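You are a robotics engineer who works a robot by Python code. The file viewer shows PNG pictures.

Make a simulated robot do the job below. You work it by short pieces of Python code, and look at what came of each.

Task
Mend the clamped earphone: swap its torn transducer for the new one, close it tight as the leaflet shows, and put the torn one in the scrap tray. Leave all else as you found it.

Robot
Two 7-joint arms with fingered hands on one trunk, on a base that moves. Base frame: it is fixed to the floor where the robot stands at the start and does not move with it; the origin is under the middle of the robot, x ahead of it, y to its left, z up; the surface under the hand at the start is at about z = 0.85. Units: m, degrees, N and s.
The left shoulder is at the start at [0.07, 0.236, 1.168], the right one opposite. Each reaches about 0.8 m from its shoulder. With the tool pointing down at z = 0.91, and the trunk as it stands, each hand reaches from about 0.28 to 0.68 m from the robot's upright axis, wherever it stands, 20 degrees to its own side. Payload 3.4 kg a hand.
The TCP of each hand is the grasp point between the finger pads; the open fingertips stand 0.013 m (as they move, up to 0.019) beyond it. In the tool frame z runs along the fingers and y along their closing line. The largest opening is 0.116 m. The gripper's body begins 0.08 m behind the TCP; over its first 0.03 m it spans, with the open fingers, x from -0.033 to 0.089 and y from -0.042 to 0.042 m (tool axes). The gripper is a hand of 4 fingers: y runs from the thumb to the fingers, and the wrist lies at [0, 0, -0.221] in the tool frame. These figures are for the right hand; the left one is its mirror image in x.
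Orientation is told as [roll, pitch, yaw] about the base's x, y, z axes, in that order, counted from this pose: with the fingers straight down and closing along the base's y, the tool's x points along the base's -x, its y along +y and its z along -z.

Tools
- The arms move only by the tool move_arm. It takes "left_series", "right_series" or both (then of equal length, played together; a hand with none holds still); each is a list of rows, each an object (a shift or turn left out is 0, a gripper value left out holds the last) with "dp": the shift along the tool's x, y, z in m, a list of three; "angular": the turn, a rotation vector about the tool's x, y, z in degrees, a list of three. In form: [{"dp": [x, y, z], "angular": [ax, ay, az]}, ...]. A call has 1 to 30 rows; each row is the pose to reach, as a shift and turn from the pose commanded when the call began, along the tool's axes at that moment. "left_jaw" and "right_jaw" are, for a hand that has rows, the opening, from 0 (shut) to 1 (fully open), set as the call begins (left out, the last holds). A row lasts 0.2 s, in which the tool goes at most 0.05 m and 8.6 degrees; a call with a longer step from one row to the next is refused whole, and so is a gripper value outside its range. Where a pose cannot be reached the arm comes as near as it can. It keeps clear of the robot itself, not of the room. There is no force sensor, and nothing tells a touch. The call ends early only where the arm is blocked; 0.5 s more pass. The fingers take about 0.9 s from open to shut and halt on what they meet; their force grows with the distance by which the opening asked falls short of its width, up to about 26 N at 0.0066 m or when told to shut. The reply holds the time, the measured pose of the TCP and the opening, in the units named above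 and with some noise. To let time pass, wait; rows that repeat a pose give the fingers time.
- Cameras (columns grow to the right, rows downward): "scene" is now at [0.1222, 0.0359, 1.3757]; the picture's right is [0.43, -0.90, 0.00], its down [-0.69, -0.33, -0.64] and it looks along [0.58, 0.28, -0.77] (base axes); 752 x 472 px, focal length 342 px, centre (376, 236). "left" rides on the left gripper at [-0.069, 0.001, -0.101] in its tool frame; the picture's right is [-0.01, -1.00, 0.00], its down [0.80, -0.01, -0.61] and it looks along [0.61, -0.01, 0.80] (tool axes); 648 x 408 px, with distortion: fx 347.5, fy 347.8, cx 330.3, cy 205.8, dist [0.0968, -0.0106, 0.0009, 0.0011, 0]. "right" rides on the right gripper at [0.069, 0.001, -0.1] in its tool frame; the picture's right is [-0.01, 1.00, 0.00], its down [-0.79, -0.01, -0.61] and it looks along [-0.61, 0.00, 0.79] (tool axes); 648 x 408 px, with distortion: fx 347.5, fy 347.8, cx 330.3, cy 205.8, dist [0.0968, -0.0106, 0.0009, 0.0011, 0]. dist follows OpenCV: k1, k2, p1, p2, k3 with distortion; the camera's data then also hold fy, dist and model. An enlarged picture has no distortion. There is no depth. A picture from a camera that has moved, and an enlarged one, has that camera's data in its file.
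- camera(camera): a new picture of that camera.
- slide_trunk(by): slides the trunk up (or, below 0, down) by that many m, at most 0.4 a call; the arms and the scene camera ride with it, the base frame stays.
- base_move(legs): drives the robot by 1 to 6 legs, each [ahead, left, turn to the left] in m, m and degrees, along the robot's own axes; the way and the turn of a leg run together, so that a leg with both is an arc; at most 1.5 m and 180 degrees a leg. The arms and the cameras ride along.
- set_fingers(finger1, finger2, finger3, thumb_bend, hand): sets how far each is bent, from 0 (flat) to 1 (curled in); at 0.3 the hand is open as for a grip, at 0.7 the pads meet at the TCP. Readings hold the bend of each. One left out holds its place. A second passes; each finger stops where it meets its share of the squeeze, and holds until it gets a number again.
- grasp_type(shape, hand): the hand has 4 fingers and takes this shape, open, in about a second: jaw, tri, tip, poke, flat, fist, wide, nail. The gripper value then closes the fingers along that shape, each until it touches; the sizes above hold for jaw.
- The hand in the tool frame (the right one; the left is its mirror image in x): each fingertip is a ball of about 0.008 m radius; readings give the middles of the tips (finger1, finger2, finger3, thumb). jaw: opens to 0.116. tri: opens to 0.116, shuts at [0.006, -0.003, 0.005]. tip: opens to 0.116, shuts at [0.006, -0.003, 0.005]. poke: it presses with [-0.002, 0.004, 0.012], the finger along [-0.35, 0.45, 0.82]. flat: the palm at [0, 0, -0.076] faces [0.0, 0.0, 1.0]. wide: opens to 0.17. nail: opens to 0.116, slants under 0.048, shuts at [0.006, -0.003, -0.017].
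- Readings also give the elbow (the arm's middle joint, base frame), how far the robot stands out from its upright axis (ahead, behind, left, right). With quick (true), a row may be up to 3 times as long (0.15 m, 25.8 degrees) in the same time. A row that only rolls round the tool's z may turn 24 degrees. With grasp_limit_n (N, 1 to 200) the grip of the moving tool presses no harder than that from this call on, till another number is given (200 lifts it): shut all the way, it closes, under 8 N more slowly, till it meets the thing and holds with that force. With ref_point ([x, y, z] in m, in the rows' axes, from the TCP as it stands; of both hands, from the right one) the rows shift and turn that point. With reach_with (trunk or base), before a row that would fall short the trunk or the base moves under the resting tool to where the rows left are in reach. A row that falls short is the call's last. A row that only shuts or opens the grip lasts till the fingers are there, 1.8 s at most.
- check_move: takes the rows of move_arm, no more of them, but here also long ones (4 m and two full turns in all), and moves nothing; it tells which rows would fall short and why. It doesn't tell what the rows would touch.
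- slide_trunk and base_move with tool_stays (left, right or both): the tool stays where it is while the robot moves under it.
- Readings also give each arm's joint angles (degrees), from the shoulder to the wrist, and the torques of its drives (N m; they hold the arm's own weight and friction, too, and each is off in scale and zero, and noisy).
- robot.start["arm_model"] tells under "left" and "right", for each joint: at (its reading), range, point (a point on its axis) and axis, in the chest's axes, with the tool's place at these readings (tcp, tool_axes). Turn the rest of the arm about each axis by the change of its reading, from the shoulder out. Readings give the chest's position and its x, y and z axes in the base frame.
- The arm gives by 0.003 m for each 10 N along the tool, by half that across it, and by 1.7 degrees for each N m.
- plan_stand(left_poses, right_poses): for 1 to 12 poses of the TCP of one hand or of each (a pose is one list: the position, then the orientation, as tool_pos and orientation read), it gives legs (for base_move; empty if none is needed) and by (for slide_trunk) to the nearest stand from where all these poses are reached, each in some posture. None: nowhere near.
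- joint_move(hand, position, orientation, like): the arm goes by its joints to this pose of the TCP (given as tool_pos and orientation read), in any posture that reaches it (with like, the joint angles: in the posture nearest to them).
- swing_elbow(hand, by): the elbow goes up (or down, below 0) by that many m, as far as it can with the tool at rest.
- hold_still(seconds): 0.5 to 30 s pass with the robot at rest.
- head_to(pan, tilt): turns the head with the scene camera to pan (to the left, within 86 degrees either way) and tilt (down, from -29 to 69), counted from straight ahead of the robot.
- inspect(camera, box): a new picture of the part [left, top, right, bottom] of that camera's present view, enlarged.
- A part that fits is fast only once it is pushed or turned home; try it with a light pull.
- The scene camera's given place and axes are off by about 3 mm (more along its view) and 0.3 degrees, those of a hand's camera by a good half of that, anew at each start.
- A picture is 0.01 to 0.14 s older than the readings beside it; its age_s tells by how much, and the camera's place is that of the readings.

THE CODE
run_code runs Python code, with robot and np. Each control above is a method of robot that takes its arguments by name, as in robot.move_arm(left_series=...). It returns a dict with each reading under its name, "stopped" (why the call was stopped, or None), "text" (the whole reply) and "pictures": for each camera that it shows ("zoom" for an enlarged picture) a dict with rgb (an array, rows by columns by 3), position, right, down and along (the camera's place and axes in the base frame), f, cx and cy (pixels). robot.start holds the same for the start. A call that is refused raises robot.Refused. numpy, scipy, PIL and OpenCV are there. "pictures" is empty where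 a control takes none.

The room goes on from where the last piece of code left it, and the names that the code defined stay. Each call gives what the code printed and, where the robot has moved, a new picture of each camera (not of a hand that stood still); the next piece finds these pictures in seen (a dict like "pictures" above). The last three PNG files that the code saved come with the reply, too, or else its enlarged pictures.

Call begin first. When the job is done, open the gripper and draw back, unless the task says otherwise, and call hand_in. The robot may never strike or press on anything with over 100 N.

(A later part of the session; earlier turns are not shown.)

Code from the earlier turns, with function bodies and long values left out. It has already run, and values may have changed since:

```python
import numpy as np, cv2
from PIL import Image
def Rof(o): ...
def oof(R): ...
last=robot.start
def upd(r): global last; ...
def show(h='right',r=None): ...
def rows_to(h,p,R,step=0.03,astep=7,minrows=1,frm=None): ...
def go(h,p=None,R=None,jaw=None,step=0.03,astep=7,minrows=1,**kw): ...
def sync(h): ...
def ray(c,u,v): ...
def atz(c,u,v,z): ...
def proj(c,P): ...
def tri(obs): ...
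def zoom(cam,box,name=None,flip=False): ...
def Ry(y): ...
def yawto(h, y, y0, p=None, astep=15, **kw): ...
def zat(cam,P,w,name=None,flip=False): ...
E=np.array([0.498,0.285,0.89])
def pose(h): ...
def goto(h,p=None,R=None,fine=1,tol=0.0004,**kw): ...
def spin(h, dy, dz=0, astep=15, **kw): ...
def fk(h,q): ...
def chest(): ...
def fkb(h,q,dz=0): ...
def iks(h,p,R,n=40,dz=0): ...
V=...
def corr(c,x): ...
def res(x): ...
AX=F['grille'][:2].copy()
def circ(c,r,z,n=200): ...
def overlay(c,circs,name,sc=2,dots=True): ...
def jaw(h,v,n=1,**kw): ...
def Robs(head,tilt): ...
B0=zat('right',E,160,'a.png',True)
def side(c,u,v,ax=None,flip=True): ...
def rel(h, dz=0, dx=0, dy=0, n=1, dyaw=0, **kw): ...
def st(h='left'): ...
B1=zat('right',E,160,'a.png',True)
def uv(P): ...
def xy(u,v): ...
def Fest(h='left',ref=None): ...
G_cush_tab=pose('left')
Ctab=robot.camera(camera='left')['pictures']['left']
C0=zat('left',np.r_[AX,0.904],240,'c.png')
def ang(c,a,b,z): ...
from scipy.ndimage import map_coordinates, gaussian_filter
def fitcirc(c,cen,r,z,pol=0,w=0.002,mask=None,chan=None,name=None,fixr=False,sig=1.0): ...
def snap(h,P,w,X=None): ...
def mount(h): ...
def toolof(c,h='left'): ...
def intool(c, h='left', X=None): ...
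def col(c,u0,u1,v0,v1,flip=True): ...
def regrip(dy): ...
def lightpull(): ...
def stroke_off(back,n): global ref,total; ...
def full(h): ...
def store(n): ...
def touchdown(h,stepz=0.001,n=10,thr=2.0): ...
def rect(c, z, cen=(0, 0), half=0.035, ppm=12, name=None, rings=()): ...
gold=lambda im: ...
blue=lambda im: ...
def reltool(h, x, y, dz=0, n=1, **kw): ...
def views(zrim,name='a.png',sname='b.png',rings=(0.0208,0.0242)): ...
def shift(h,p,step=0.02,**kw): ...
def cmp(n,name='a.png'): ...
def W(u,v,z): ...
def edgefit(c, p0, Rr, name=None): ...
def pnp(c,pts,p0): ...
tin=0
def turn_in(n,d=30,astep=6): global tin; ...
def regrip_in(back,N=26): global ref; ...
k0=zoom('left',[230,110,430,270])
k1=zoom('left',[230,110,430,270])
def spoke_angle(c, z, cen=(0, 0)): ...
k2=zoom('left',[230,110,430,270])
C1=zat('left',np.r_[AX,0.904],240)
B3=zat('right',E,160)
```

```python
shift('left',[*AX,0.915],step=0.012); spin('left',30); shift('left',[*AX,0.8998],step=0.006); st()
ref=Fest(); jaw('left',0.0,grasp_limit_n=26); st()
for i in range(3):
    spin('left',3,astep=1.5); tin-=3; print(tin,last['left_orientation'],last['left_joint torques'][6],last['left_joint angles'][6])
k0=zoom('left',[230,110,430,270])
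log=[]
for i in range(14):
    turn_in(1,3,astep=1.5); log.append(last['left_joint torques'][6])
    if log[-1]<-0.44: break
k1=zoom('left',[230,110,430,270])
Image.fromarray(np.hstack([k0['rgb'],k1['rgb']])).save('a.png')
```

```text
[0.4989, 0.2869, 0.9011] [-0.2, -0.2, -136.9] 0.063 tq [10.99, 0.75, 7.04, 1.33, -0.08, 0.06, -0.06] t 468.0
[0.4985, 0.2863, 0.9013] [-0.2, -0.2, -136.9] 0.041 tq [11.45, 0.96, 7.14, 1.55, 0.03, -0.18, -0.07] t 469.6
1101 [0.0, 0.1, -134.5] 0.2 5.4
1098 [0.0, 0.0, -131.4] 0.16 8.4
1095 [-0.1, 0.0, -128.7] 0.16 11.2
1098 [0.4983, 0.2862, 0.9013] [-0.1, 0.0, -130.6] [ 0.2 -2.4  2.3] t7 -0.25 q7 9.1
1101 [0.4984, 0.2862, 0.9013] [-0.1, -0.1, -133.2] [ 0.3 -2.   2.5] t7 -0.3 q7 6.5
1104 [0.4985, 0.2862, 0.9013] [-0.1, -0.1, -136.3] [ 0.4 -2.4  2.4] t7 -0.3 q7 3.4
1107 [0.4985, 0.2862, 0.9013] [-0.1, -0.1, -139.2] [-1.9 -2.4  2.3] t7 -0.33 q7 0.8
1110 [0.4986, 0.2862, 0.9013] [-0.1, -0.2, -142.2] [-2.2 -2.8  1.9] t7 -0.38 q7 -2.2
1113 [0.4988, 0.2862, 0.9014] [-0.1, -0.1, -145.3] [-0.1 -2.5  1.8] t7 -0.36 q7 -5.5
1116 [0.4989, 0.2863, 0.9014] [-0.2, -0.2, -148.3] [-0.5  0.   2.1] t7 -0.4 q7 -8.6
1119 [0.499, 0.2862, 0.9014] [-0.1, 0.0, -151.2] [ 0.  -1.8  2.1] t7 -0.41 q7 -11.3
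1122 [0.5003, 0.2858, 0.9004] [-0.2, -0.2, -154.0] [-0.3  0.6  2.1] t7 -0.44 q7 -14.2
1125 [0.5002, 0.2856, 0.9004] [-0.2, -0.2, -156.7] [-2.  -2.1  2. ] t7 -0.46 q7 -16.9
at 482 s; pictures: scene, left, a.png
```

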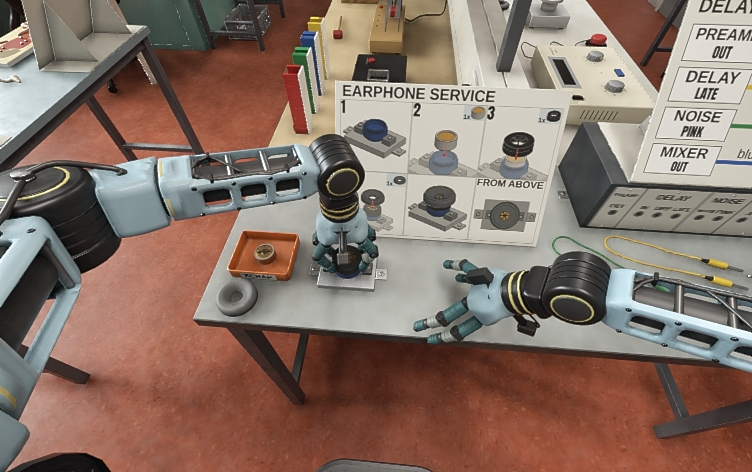

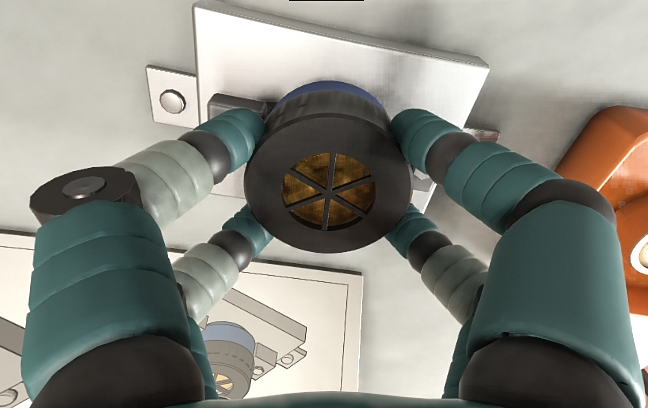

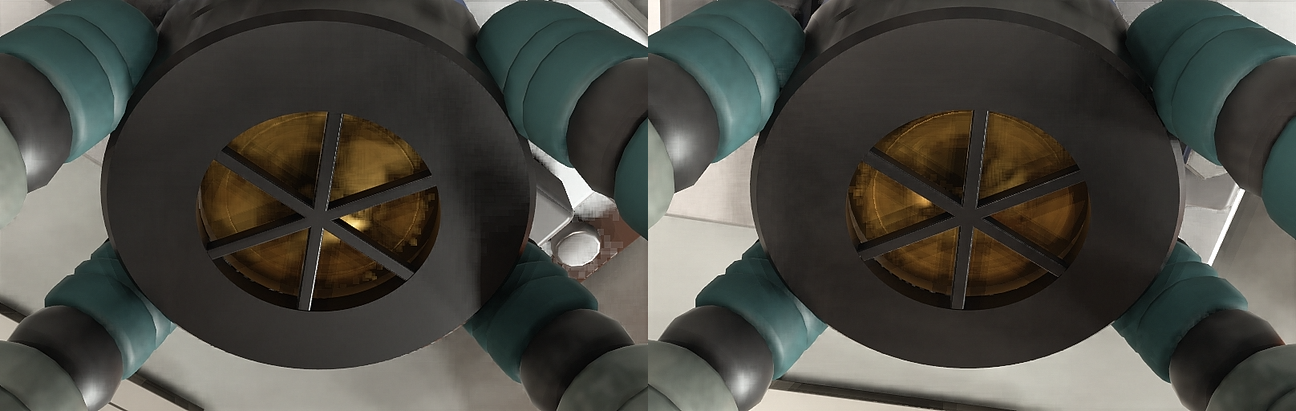

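```python
k0=zoom('left',[230,110,430,270])
for i in range(14):
    turn_in(1,3,astep=1.5); log.append(last['left_joint torques'][6])
    if log[-1]<-0.75: break
    if i>3 and log[-1]>log[-5]-0.01: print('plateau');break
k1=zoom('left',[230,110,430,270])
Image.fromarray(np.hstack([k0['rgb'],k1['rgb']])).save('a.png')
print(spoke_angle(intool(k0),0.004),spoke_angle(intool(k1),0.004))
```

```text
1128 [0.5003, 0.2855, 0.9004] [-0.2, 0.1, -159.9] [-2.3 -2.9  1.8] t7 -0.5 q7 -19.7
1131 [0.5003, 0.2855, 0.9004] [0.0, 0.0, -162.6] [-2.5 -3.1  1.8] t7 -0.53 q7 -22.7
1134 [0.5004, 0.2855, 0.9004] [0.0, -0.2, -165.5] [-2.4 -2.9  1.9] t7 -0.54 q7 -25.6
1137 [0.5005, 0.2854, 0.9004] [-0.3, 0.3, -168.8] [-2.1 -3.   1.7] t7 -0.6 q7 -28.5
1140 [0.5005, 0.2855, 0.9004] [-0.2, 0.0, -171.7] [-3.1 -1.3  1.8] t7 -0.64 q7 -31.5
1143 [0.5006, 0.2854, 0.9004] [-0.1, -0.2, -174.6] [-2.5 -2.9  1.8] t7 -0.65 q7 -34.6
1146 [0.5007, 0.2854, 0.9004] [0.0, -0.2, -177.6] [-3.  -1.6  1.9] t7 -0.68 q7 -37.6
1149 [0.4991, 0.2852, 0.9] [-0.2, -0.2, 179.7] [-1.9 -3.   0. ] t7 -0.72 q7 -40.3
1152 [0.4991, 0.2852, 0.9] [-0.1, -0.2, 176.7] [-2.6 -1.1  1.8] t7 -0.73 q7 -43.2
1155 [0.4992, 0.2851, 0.9] [-0.1, -0.1, 173.9] [-2.1 -2.8  1.8] t7 -0.79 q7 -46.0
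(np.float64(0.045327887436848985), 55, np.float64(0.0007499999999999998), np.float64(0.001)) (np.float64(0.050408401257334964), 56, np.float64(0.0012500000000000002), np.float64(0.0007499999999999998))
at 493 s; pictures: scene, left, a.png
```

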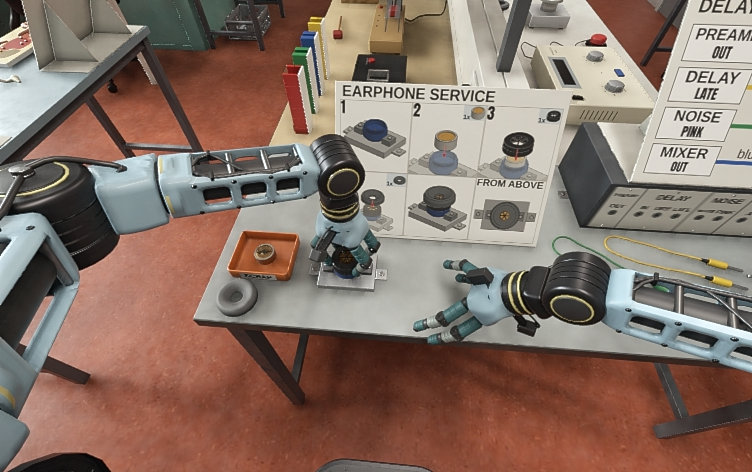

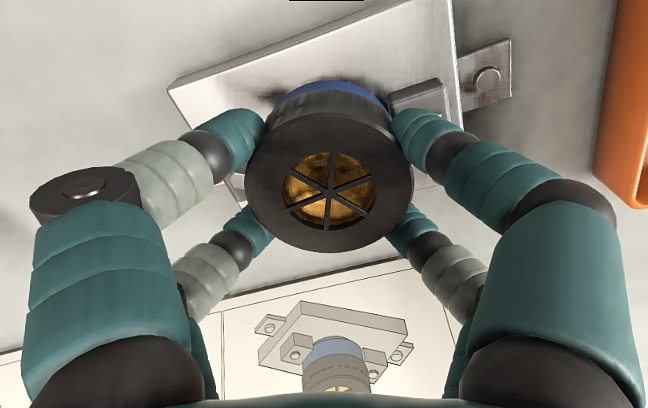

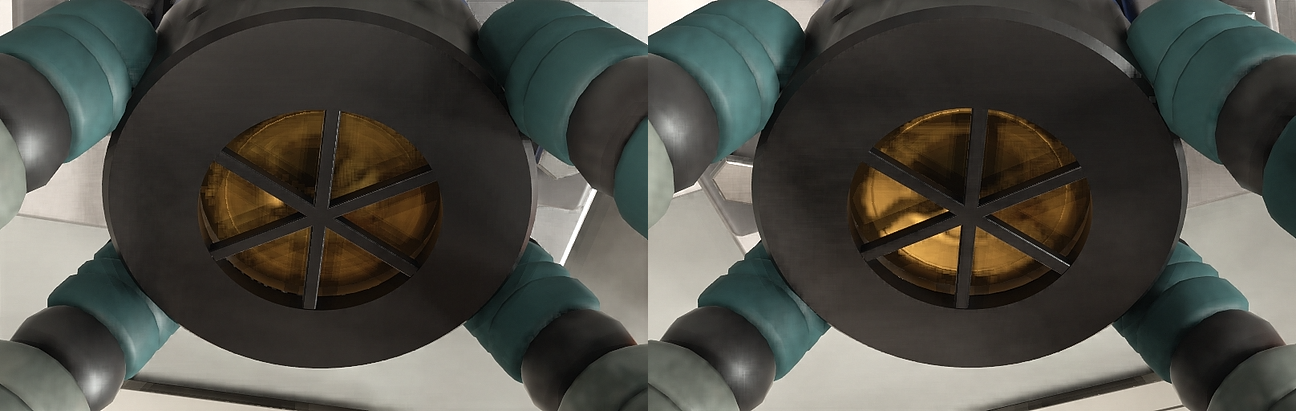

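```python
spin('left',1.2,astep=1.5); print(last['left_joint torques'][6])
jaw('left',0.6,n=3); rel('left',0.06,n=5)
goto('left',[*AX,0.96],Ry(-167),fine=0); st()
C2=zat('left',np.r_[AX,0.904],240); B4=zat('right',E,160)
Image.fromarray(np.hstack([C2['rgb'],B4['rgb'][::-1,::-1]])).save('b.png')
print(spoke_angle(C2,0.9045,AX))
pc=G_cush_tab[0]
goto('left',[pc[0],pc[1],0.95],Ry(-167),fine=0,jaw=0.78,step=0.025)
goto('left',[pc[0],pc[1],0.90],Ry(-167),fine=0,step=0.015)
shift('left',[pc[0],pc[1],0.880],step=0.008); st()
a=rect(intool(full('left')),0.8645-0.880,rings=(0.0365,0.011),half=0.05,ppm=6.4)
b=rect(intool(Ctab),0.8645-0.8625,rings=(0.0365,0.011),half=0.05,ppm=6.4)
Image.fromarray(np.hstack([a,b])).save('a.png')
```

```text
-0.61
[0.4998, 0.2845, 0.9593] [0.1, 0.1, -166.9] 0.0687 tq [11.58, -0.61, 7.54, 0.65, 0.02, -0.05, -0.04] t 498.2
(np.float64(0.04594453320296618), 50, np.float64(0.0002500000000000002), np.float64(0.0015))
[0.3835, 0.4624, 0.8798] [-0.3, -0.1, -167.1] 0.0881 tq [7.26, 2.27, 6.44, 1.19, -0.1, 0.04, -0.02] t 503.7
at 504 s; pictures: scene, left, b.png, a.png
```

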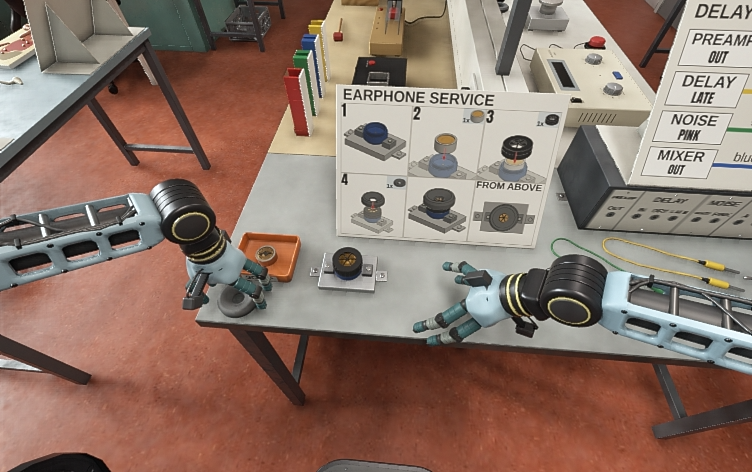

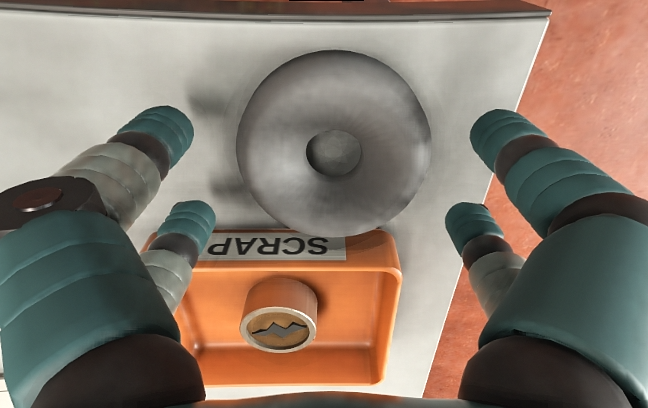

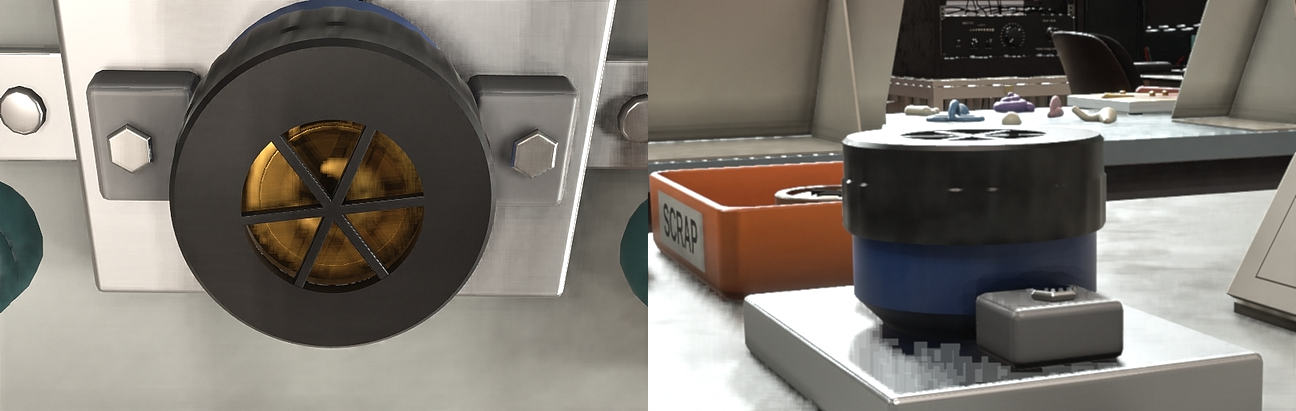

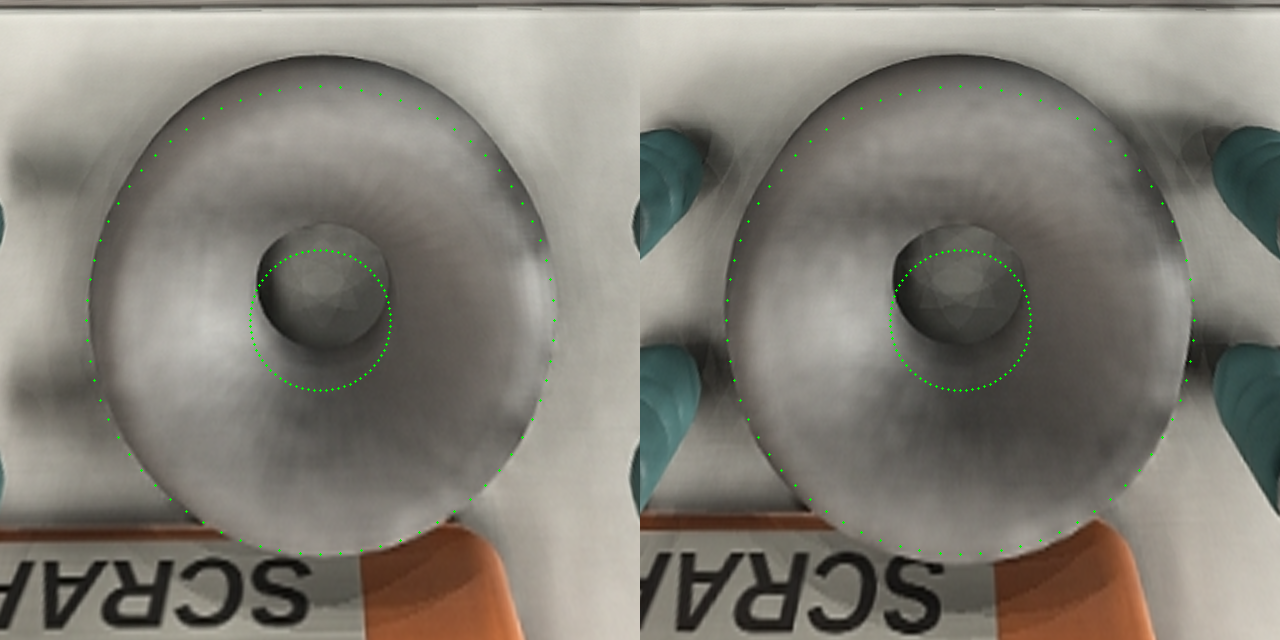

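```python
ref=Fest()
reltool('left',-0.0005,-0.0007,-0.011,n=3); print(last['left_tool_pos'],Fest(ref=ref))
reltool('left',0,0,-0.004,n=2); print(last['left_tool_pos'],Fest(ref=ref))
jaw('left',0.68); r=jaw('left',0.0,grasp_limit_n=18); st(); print(r['left_fingertips'],Fest(ref=ref))
rel('left',0.008,n=4); rel('left',0.07,n=6); st()
Image.fromarray(full('left')['rgb']).save('a.png')
goto('left',[*AX,0.945],Ry(-167),fine=0,step=0.02)
shift('left',[*AX,0.925],step=0.006); st()
s=zoom('right',[250,185,410,286],'b.png',True)
```

```text
[0.3846, 0.4639, 0.8693] [-0.1  0.2  0.1]
[0.3828, 0.4634, 0.8672] [-0.   0.1  0. ]
[0.3828, 0.4634, 0.867] [-0.3, -0.3, -167.3] 0.0598 tq [7.67, 3.2, 6.56, 1.46, -0.08, 0.01, -0.05] t 507.8
[[-0.0192, 0.0398, 0.0051], [0.0186, 0.0365, 0.0049], [0.0188, -0.0359, 0.0057], [-0.0183, -0.0376, 0.005]] [-0.5  0.4  1.5]
[0.3826, 0.4634, 0.9433] [-0.2, -0.2, -167.2] 0.0564 tq [7.98, 1.56, 7.02, 0.97, 0.04, -0.09, -0.07] t 510.8
[0.4984, 0.286, 0.9244] [-0.1, 0.1, -167.2] 0.0564 tq [11.01, -0.62, 7.06, 1.29, -0.09, 0.05, -0.07] t 516.0
at 516 s; pictures: scene, left, a.png, b.png
```

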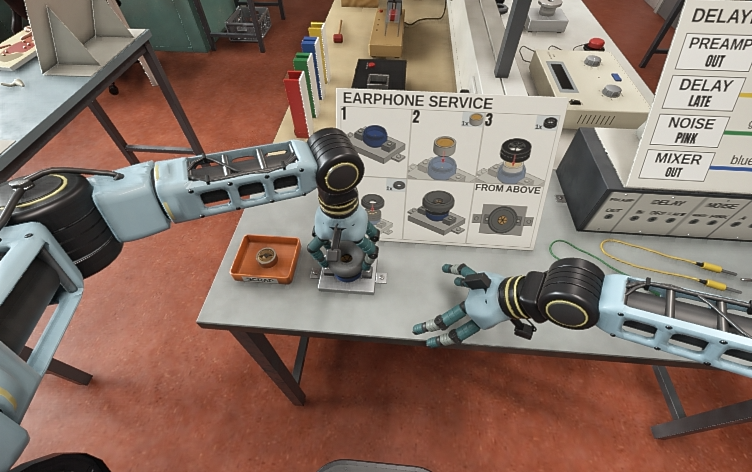

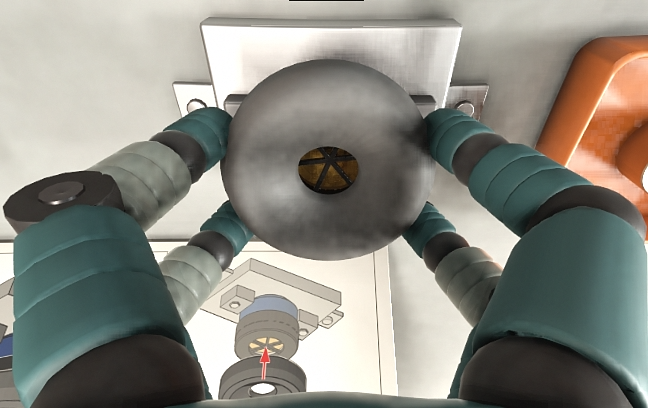

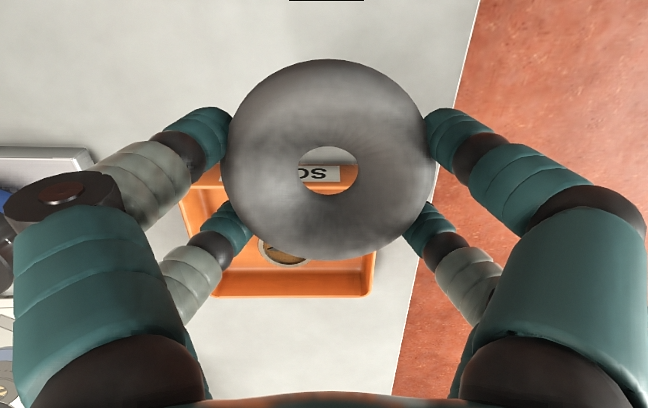

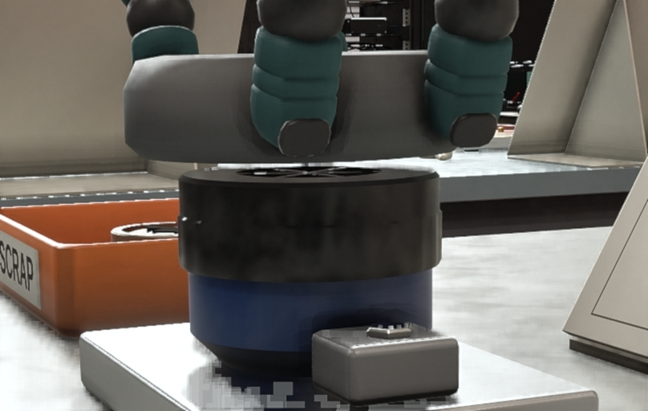

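```python
d=xy(0.003,0.0007); rel('left',0.001,dx=d[0],dy=d[1],n=2); spin('left',-23,astep=6); st()
s=zoom('right',[262,200,402,288],'b.png',True)
T=zoom('left',[170,0,490,280],'a.png')
```

```text
[0.502, 0.2861, 0.9265] [0.0, -0.2, 170.0] 0.0564 tq [11.88, -0.17, 7.32, 1.12, -0.06, -0.06, -0.08] t 518.6
at 519 s; pictures: scene, left, b.png, a.png
```

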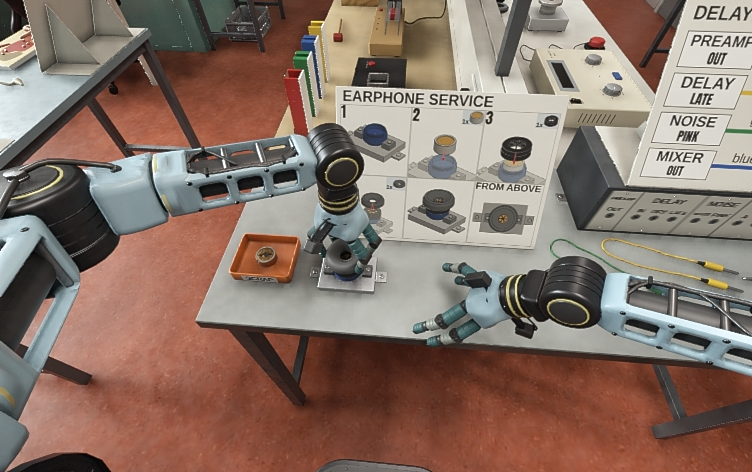

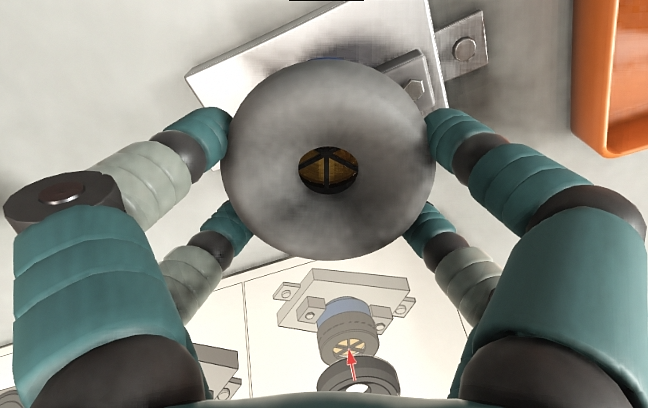

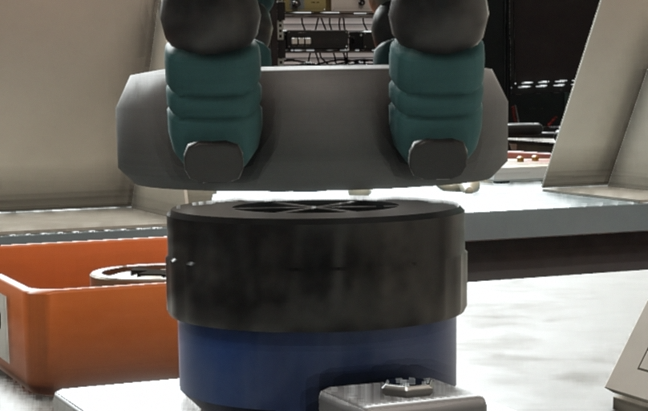

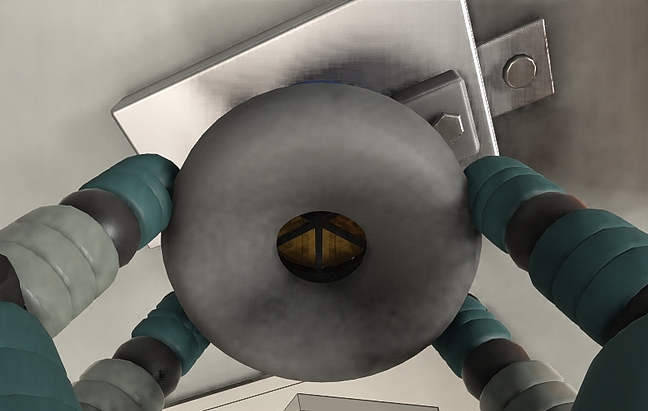

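```python
reltool('left',-0.0007,0.0005,-0.002,n=2); ref=Fest()
for i in range(13):
    rel('left',-0.0012,n=1); f=Fest(ref=ref); print(last['left_tool_pos'],f)
    if f[2]<-9: break
s=zoom('right',[262,190,402,278],'b.png',True)
```

```text
[0.5033, 0.2864, 0.9224] [0.  0.8 0.2]
[0.5026, 0.2857, 0.9215] [-0.   0.3  0.3]
[0.5028, 0.2853, 0.9207] [ 0.4 -0.5 -0.9]
[0.5028, 0.2854, 0.9205] [-0.   0.2 -3.3]
[0.5021, 0.285, 0.9213] [ 0.1  0.7 -5.5]
[0.5021, 0.285, 0.9211] [ 0.1  0.4 -6.1]
[0.5023, 0.2855, 0.9199] [ 0.4  0.4 -8. ]
[0.5022, 0.2855, 0.9194] [  0.3  -0.3 -11. ]
at 527 s; pictures: scene, left, b.png
```

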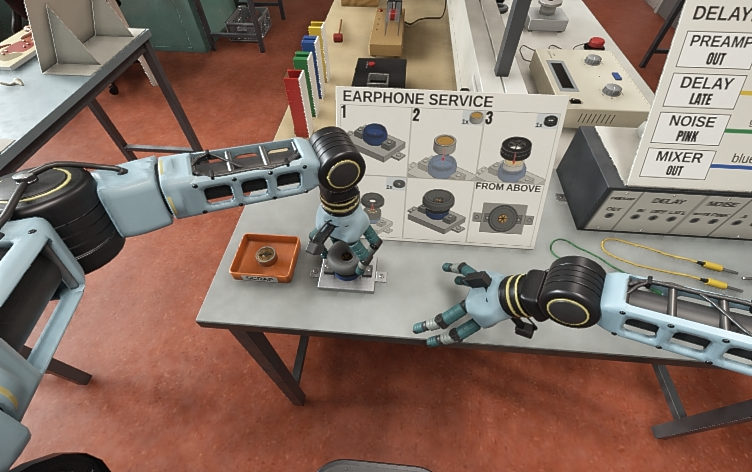

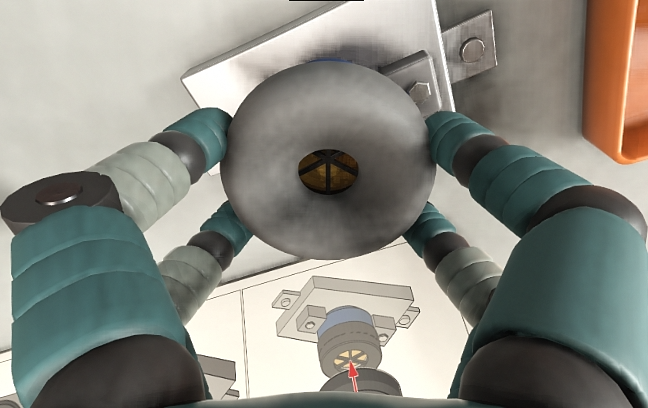

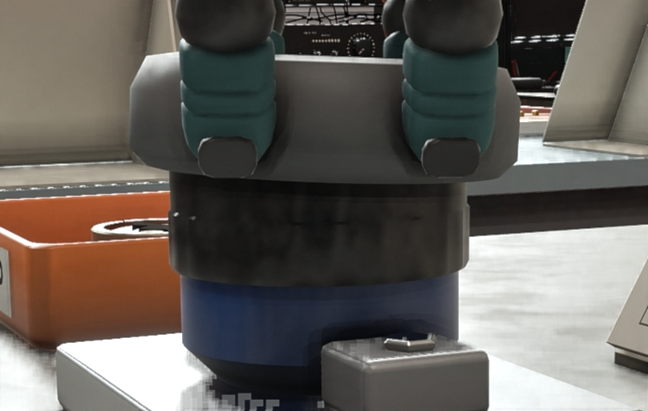

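```python
rel('left',0.005,n=3); print(last['left_tool_pos'],Fest(ref=ref))
reltool('left',0.0009,0,0); print(last['left_tool_pos'],Fest(ref=ref))
s=zoom('right',[262,190,402,278],'b.png',True)
T=zoom('left',[250,110,410,230],'a.png')
```

```text
[0.5019, 0.2859, 0.9189] [0.3 0.9 1.1]
[0.5018, 0.2858, 0.9196] [0. 1. 1.]
at 529 s; pictures: scene, b.png, a.png
```

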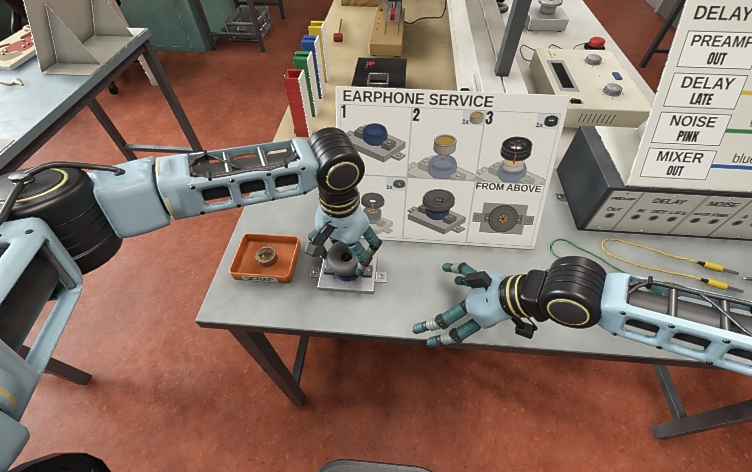

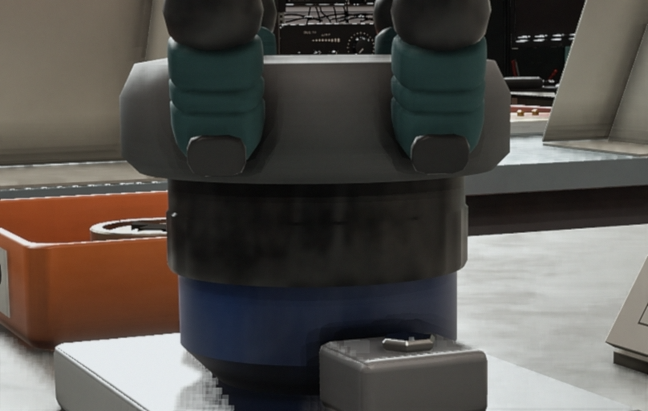

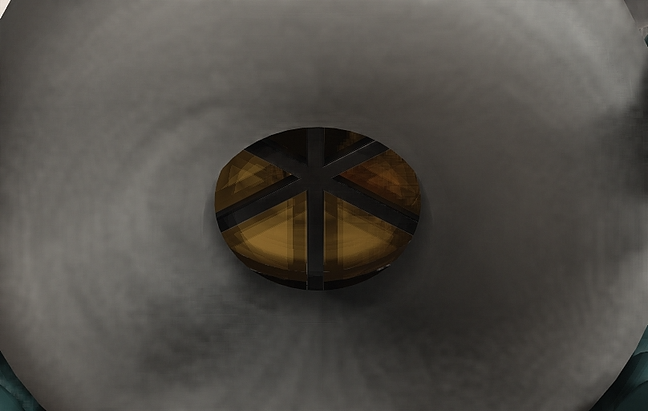

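```python
for i in range(9):
    rel('left',-0.001,n=1); f=Fest(ref=ref); print(last['left_tool_pos'],f)
    if f[2]<-9: break
s=zoom('right',[262,190,402,278],'b.png',True)
```

```text
[0.5009, 0.2862, 0.9189] [0.1 0.6 0.2]
[0.501, 0.2874, 0.9189] [ 0.4  0.9 -0.8]
[0.501, 0.2876, 0.9185] [-0.5  1.8 -1.5]
[0.5028, 0.2866, 0.9176] [-0.4  1.8 -3.9]
[0.5024, 0.2856, 0.9135] [ 0.6  1.  -0.2]
[0.5021, 0.2856, 0.913] [-0.3  1.1 -1.8]
[0.5021, 0.2853, 0.913] [-0.3  1.7 -4.2]
[0.5016, 0.286, 0.9145] [-0.3  1.1 -6.2]
[0.5016, 0.286, 0.9144] [ 1.8  1.3 -8.6]
at 537 s; pictures: scene, left, b.png
```

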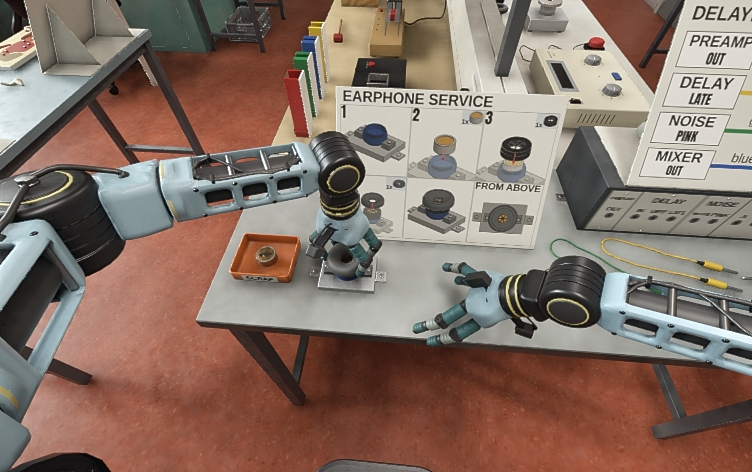

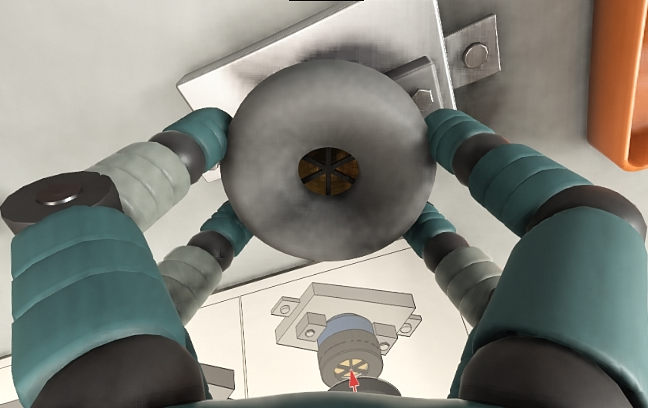

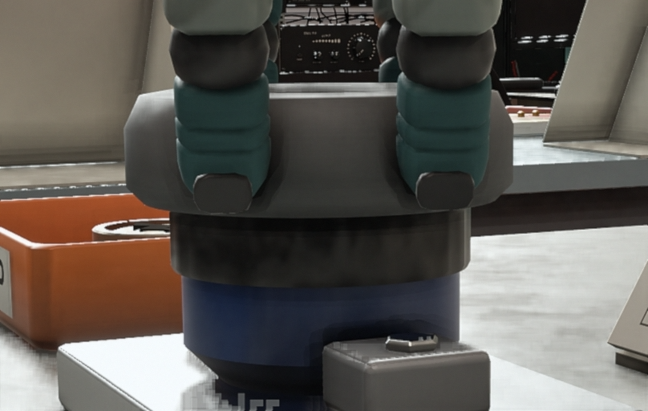

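```python
rel('left',-0.0015,n=2); print(last['left_tool_pos'],Fest(ref=ref))
s1=zoom('right',[262,190,402,278])
rel('left',0.004,n=3); print(last['left_tool_pos'],Fest(ref=ref))
for i in range(6):
    rel('left',0.0007,n=1); f=Fest(ref=ref); print(last['left_tool_pos'],f)
    if f[2]>4.0: break
s2=zoom('right',[262,190,402,278])
Image.fromarray(np.hstack([s1['rgb'][::-1,::-1],s2['rgb'][::-1,::-1]])).save('b.png')
```

```text
[0.5016, 0.286, 0.9143] [  0.2   0.7 -10.9]
[0.5016, 0.286, 0.9145] [-0.3  1.4 -4.5]
[0.5016, 0.286, 0.9146] [-0.5  1.6 -2. ]
[0.5016, 0.286, 0.9148] [-0.4  1.8  1. ]
[0.5016, 0.286, 0.9148] [-0.3  1.6  1.1]
[0.5016, 0.2861, 0.9149] [0.  2.  3.9]
[0.5016, 0.2866, 0.9138] [0.4 2.2 6.9]
at 544 s; pictures: scene, b.png
```

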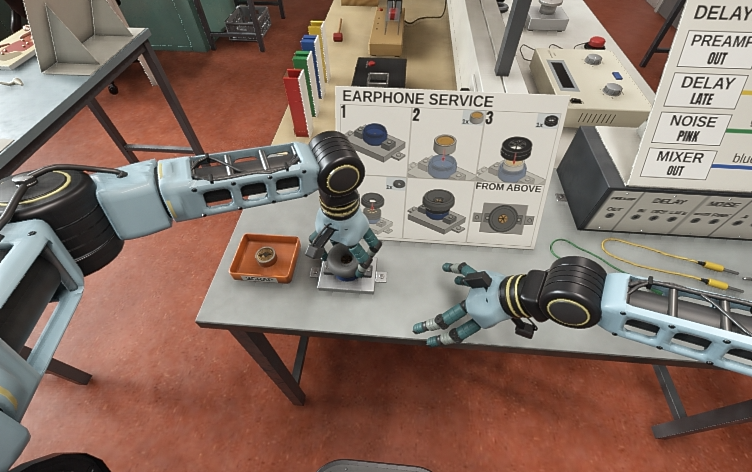

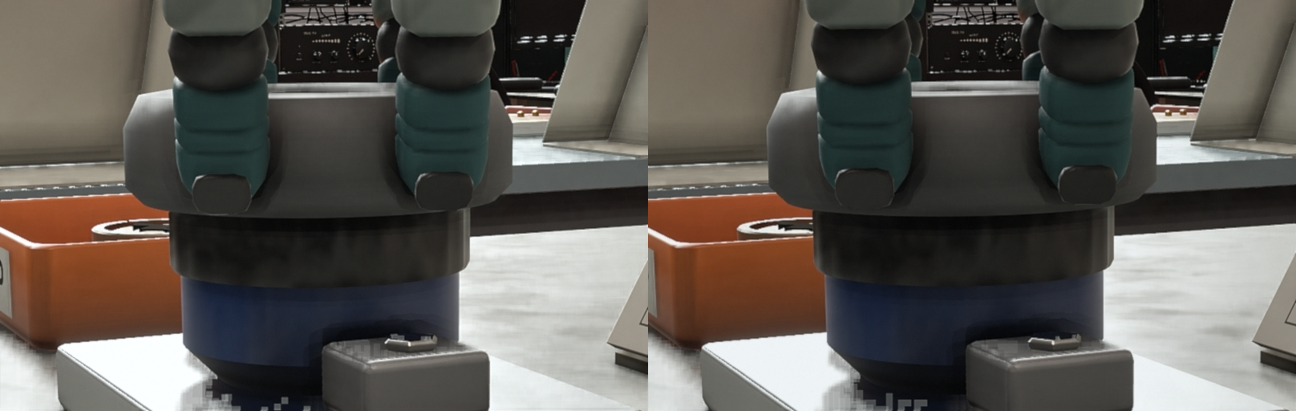

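```python
rel('left',-0.005,n=4); print(last['left_tool_pos'],Fest(ref=ref))
rel('left',0.0015,n=2); print(last['left_tool_pos'],Fest(ref=ref))
jaw('left',0.68,n=2); jaw('left',0.85,n=2); rel('left',0.06,n=5)
goto('left',[*AX,0.975],Ry(-167),fine=0,jaw=1.0); st()
B5=zat('right',E,160); C3=zat('left',E,340)
Image.fromarray(np.vstack([np.hstack([B0['rgb'][::-1,::-1],B5['rgb'][::-1,::-1]]),np.hstack([V[0][0]['rgb'],C3['rgb']])])).save('b.png')
```

```text
[0.5016, 0.2866, 0.9133] [ 0.7  1.3 -5.2]
[0.5016, 0.2866, 0.9133] [ 0.6  1.7 -3.6]
[0.4989, 0.2852, 0.9746] [0.2, 0.2, -167.2] 0.1159 tq [11.01, 0.62, 7.33, 1.16, -0.1, 0.03, -0.03] t 552.0
at 552 s; pictures: scene, left, b.png
```

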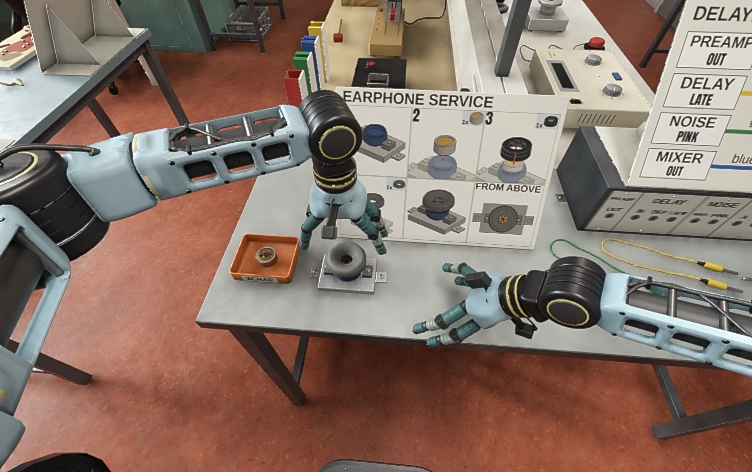

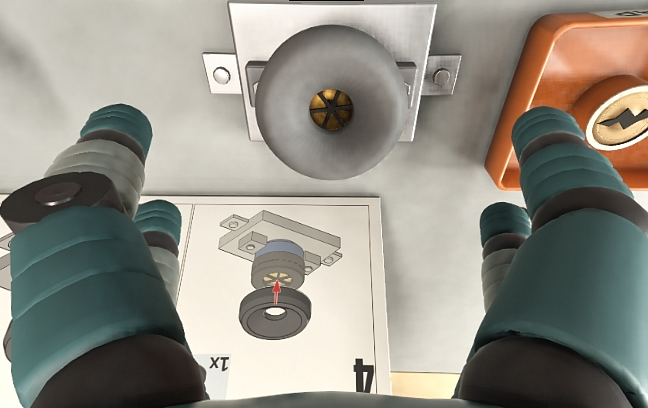

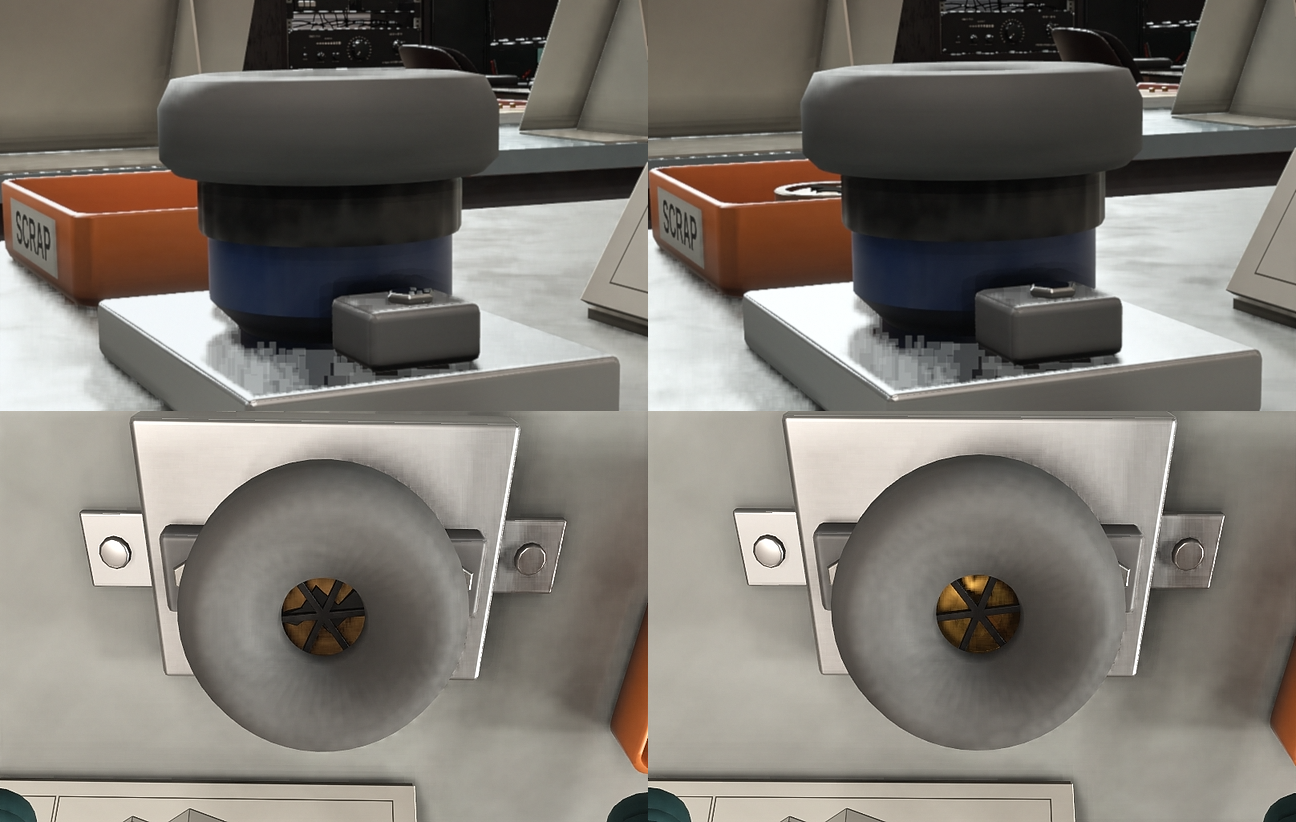

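```python
goto('left',[0.47,0.31,1.05],Ry(-167),fine=0)
goto('left',[0.36,0.50,1.08],Ry(-167),fine=0)
goto('right',[0.47,0.02,1.02],Robs(80,42),fine=0)
goto('right',[0.44,-0.16,1.10],Ry(13),fine=0)
upd(robot.hold_still(seconds=2)); show('left'); show('right')
z=zoom('scene',[215,205,405,325],'a.png')
Sf=robot.camera(camera='scene')['pictures']['scene']
```

```text
left [0.3574, 0.4994, 1.0817] [0.1, 0.3, -166.7] open 0.1159 q [86.9, 80.6, -73.9, 119.9, 96.1, -101.3, -49.6] t 562.8
right [0.4396, -0.1595, 1.101] [0.3, 0.0, 13.0] open 0.1151 q [82.9, 91.5, -64.1, 133.2, 103.4, -103.3, -46.9] t 562.8
at 563 s; pictures: scene, right, left, a.png
```

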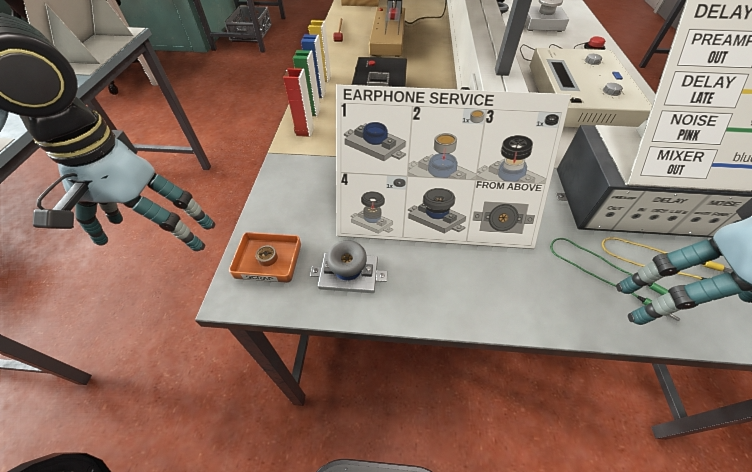

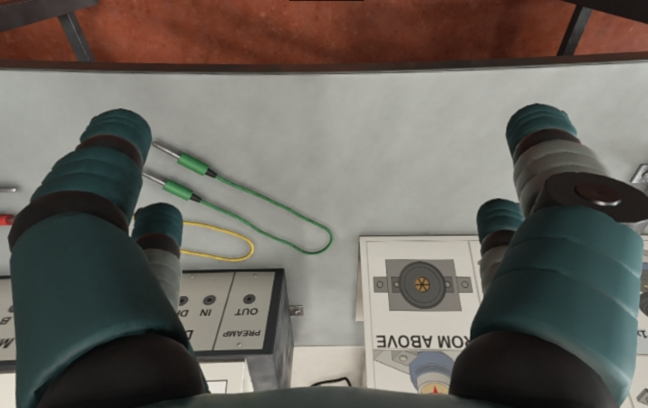

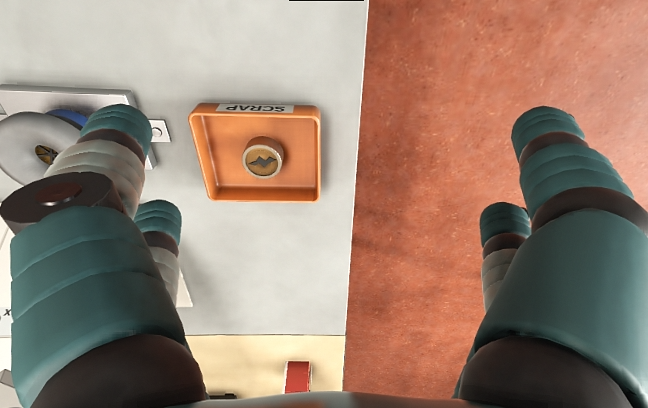

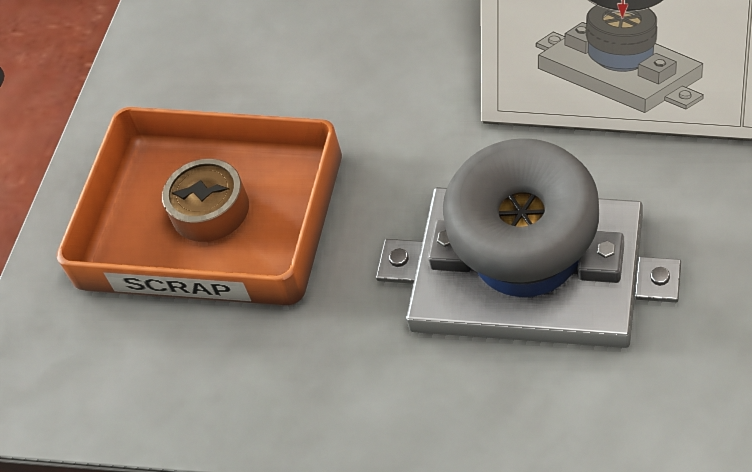

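Request:
hand_in()

```text
Handed in.
```

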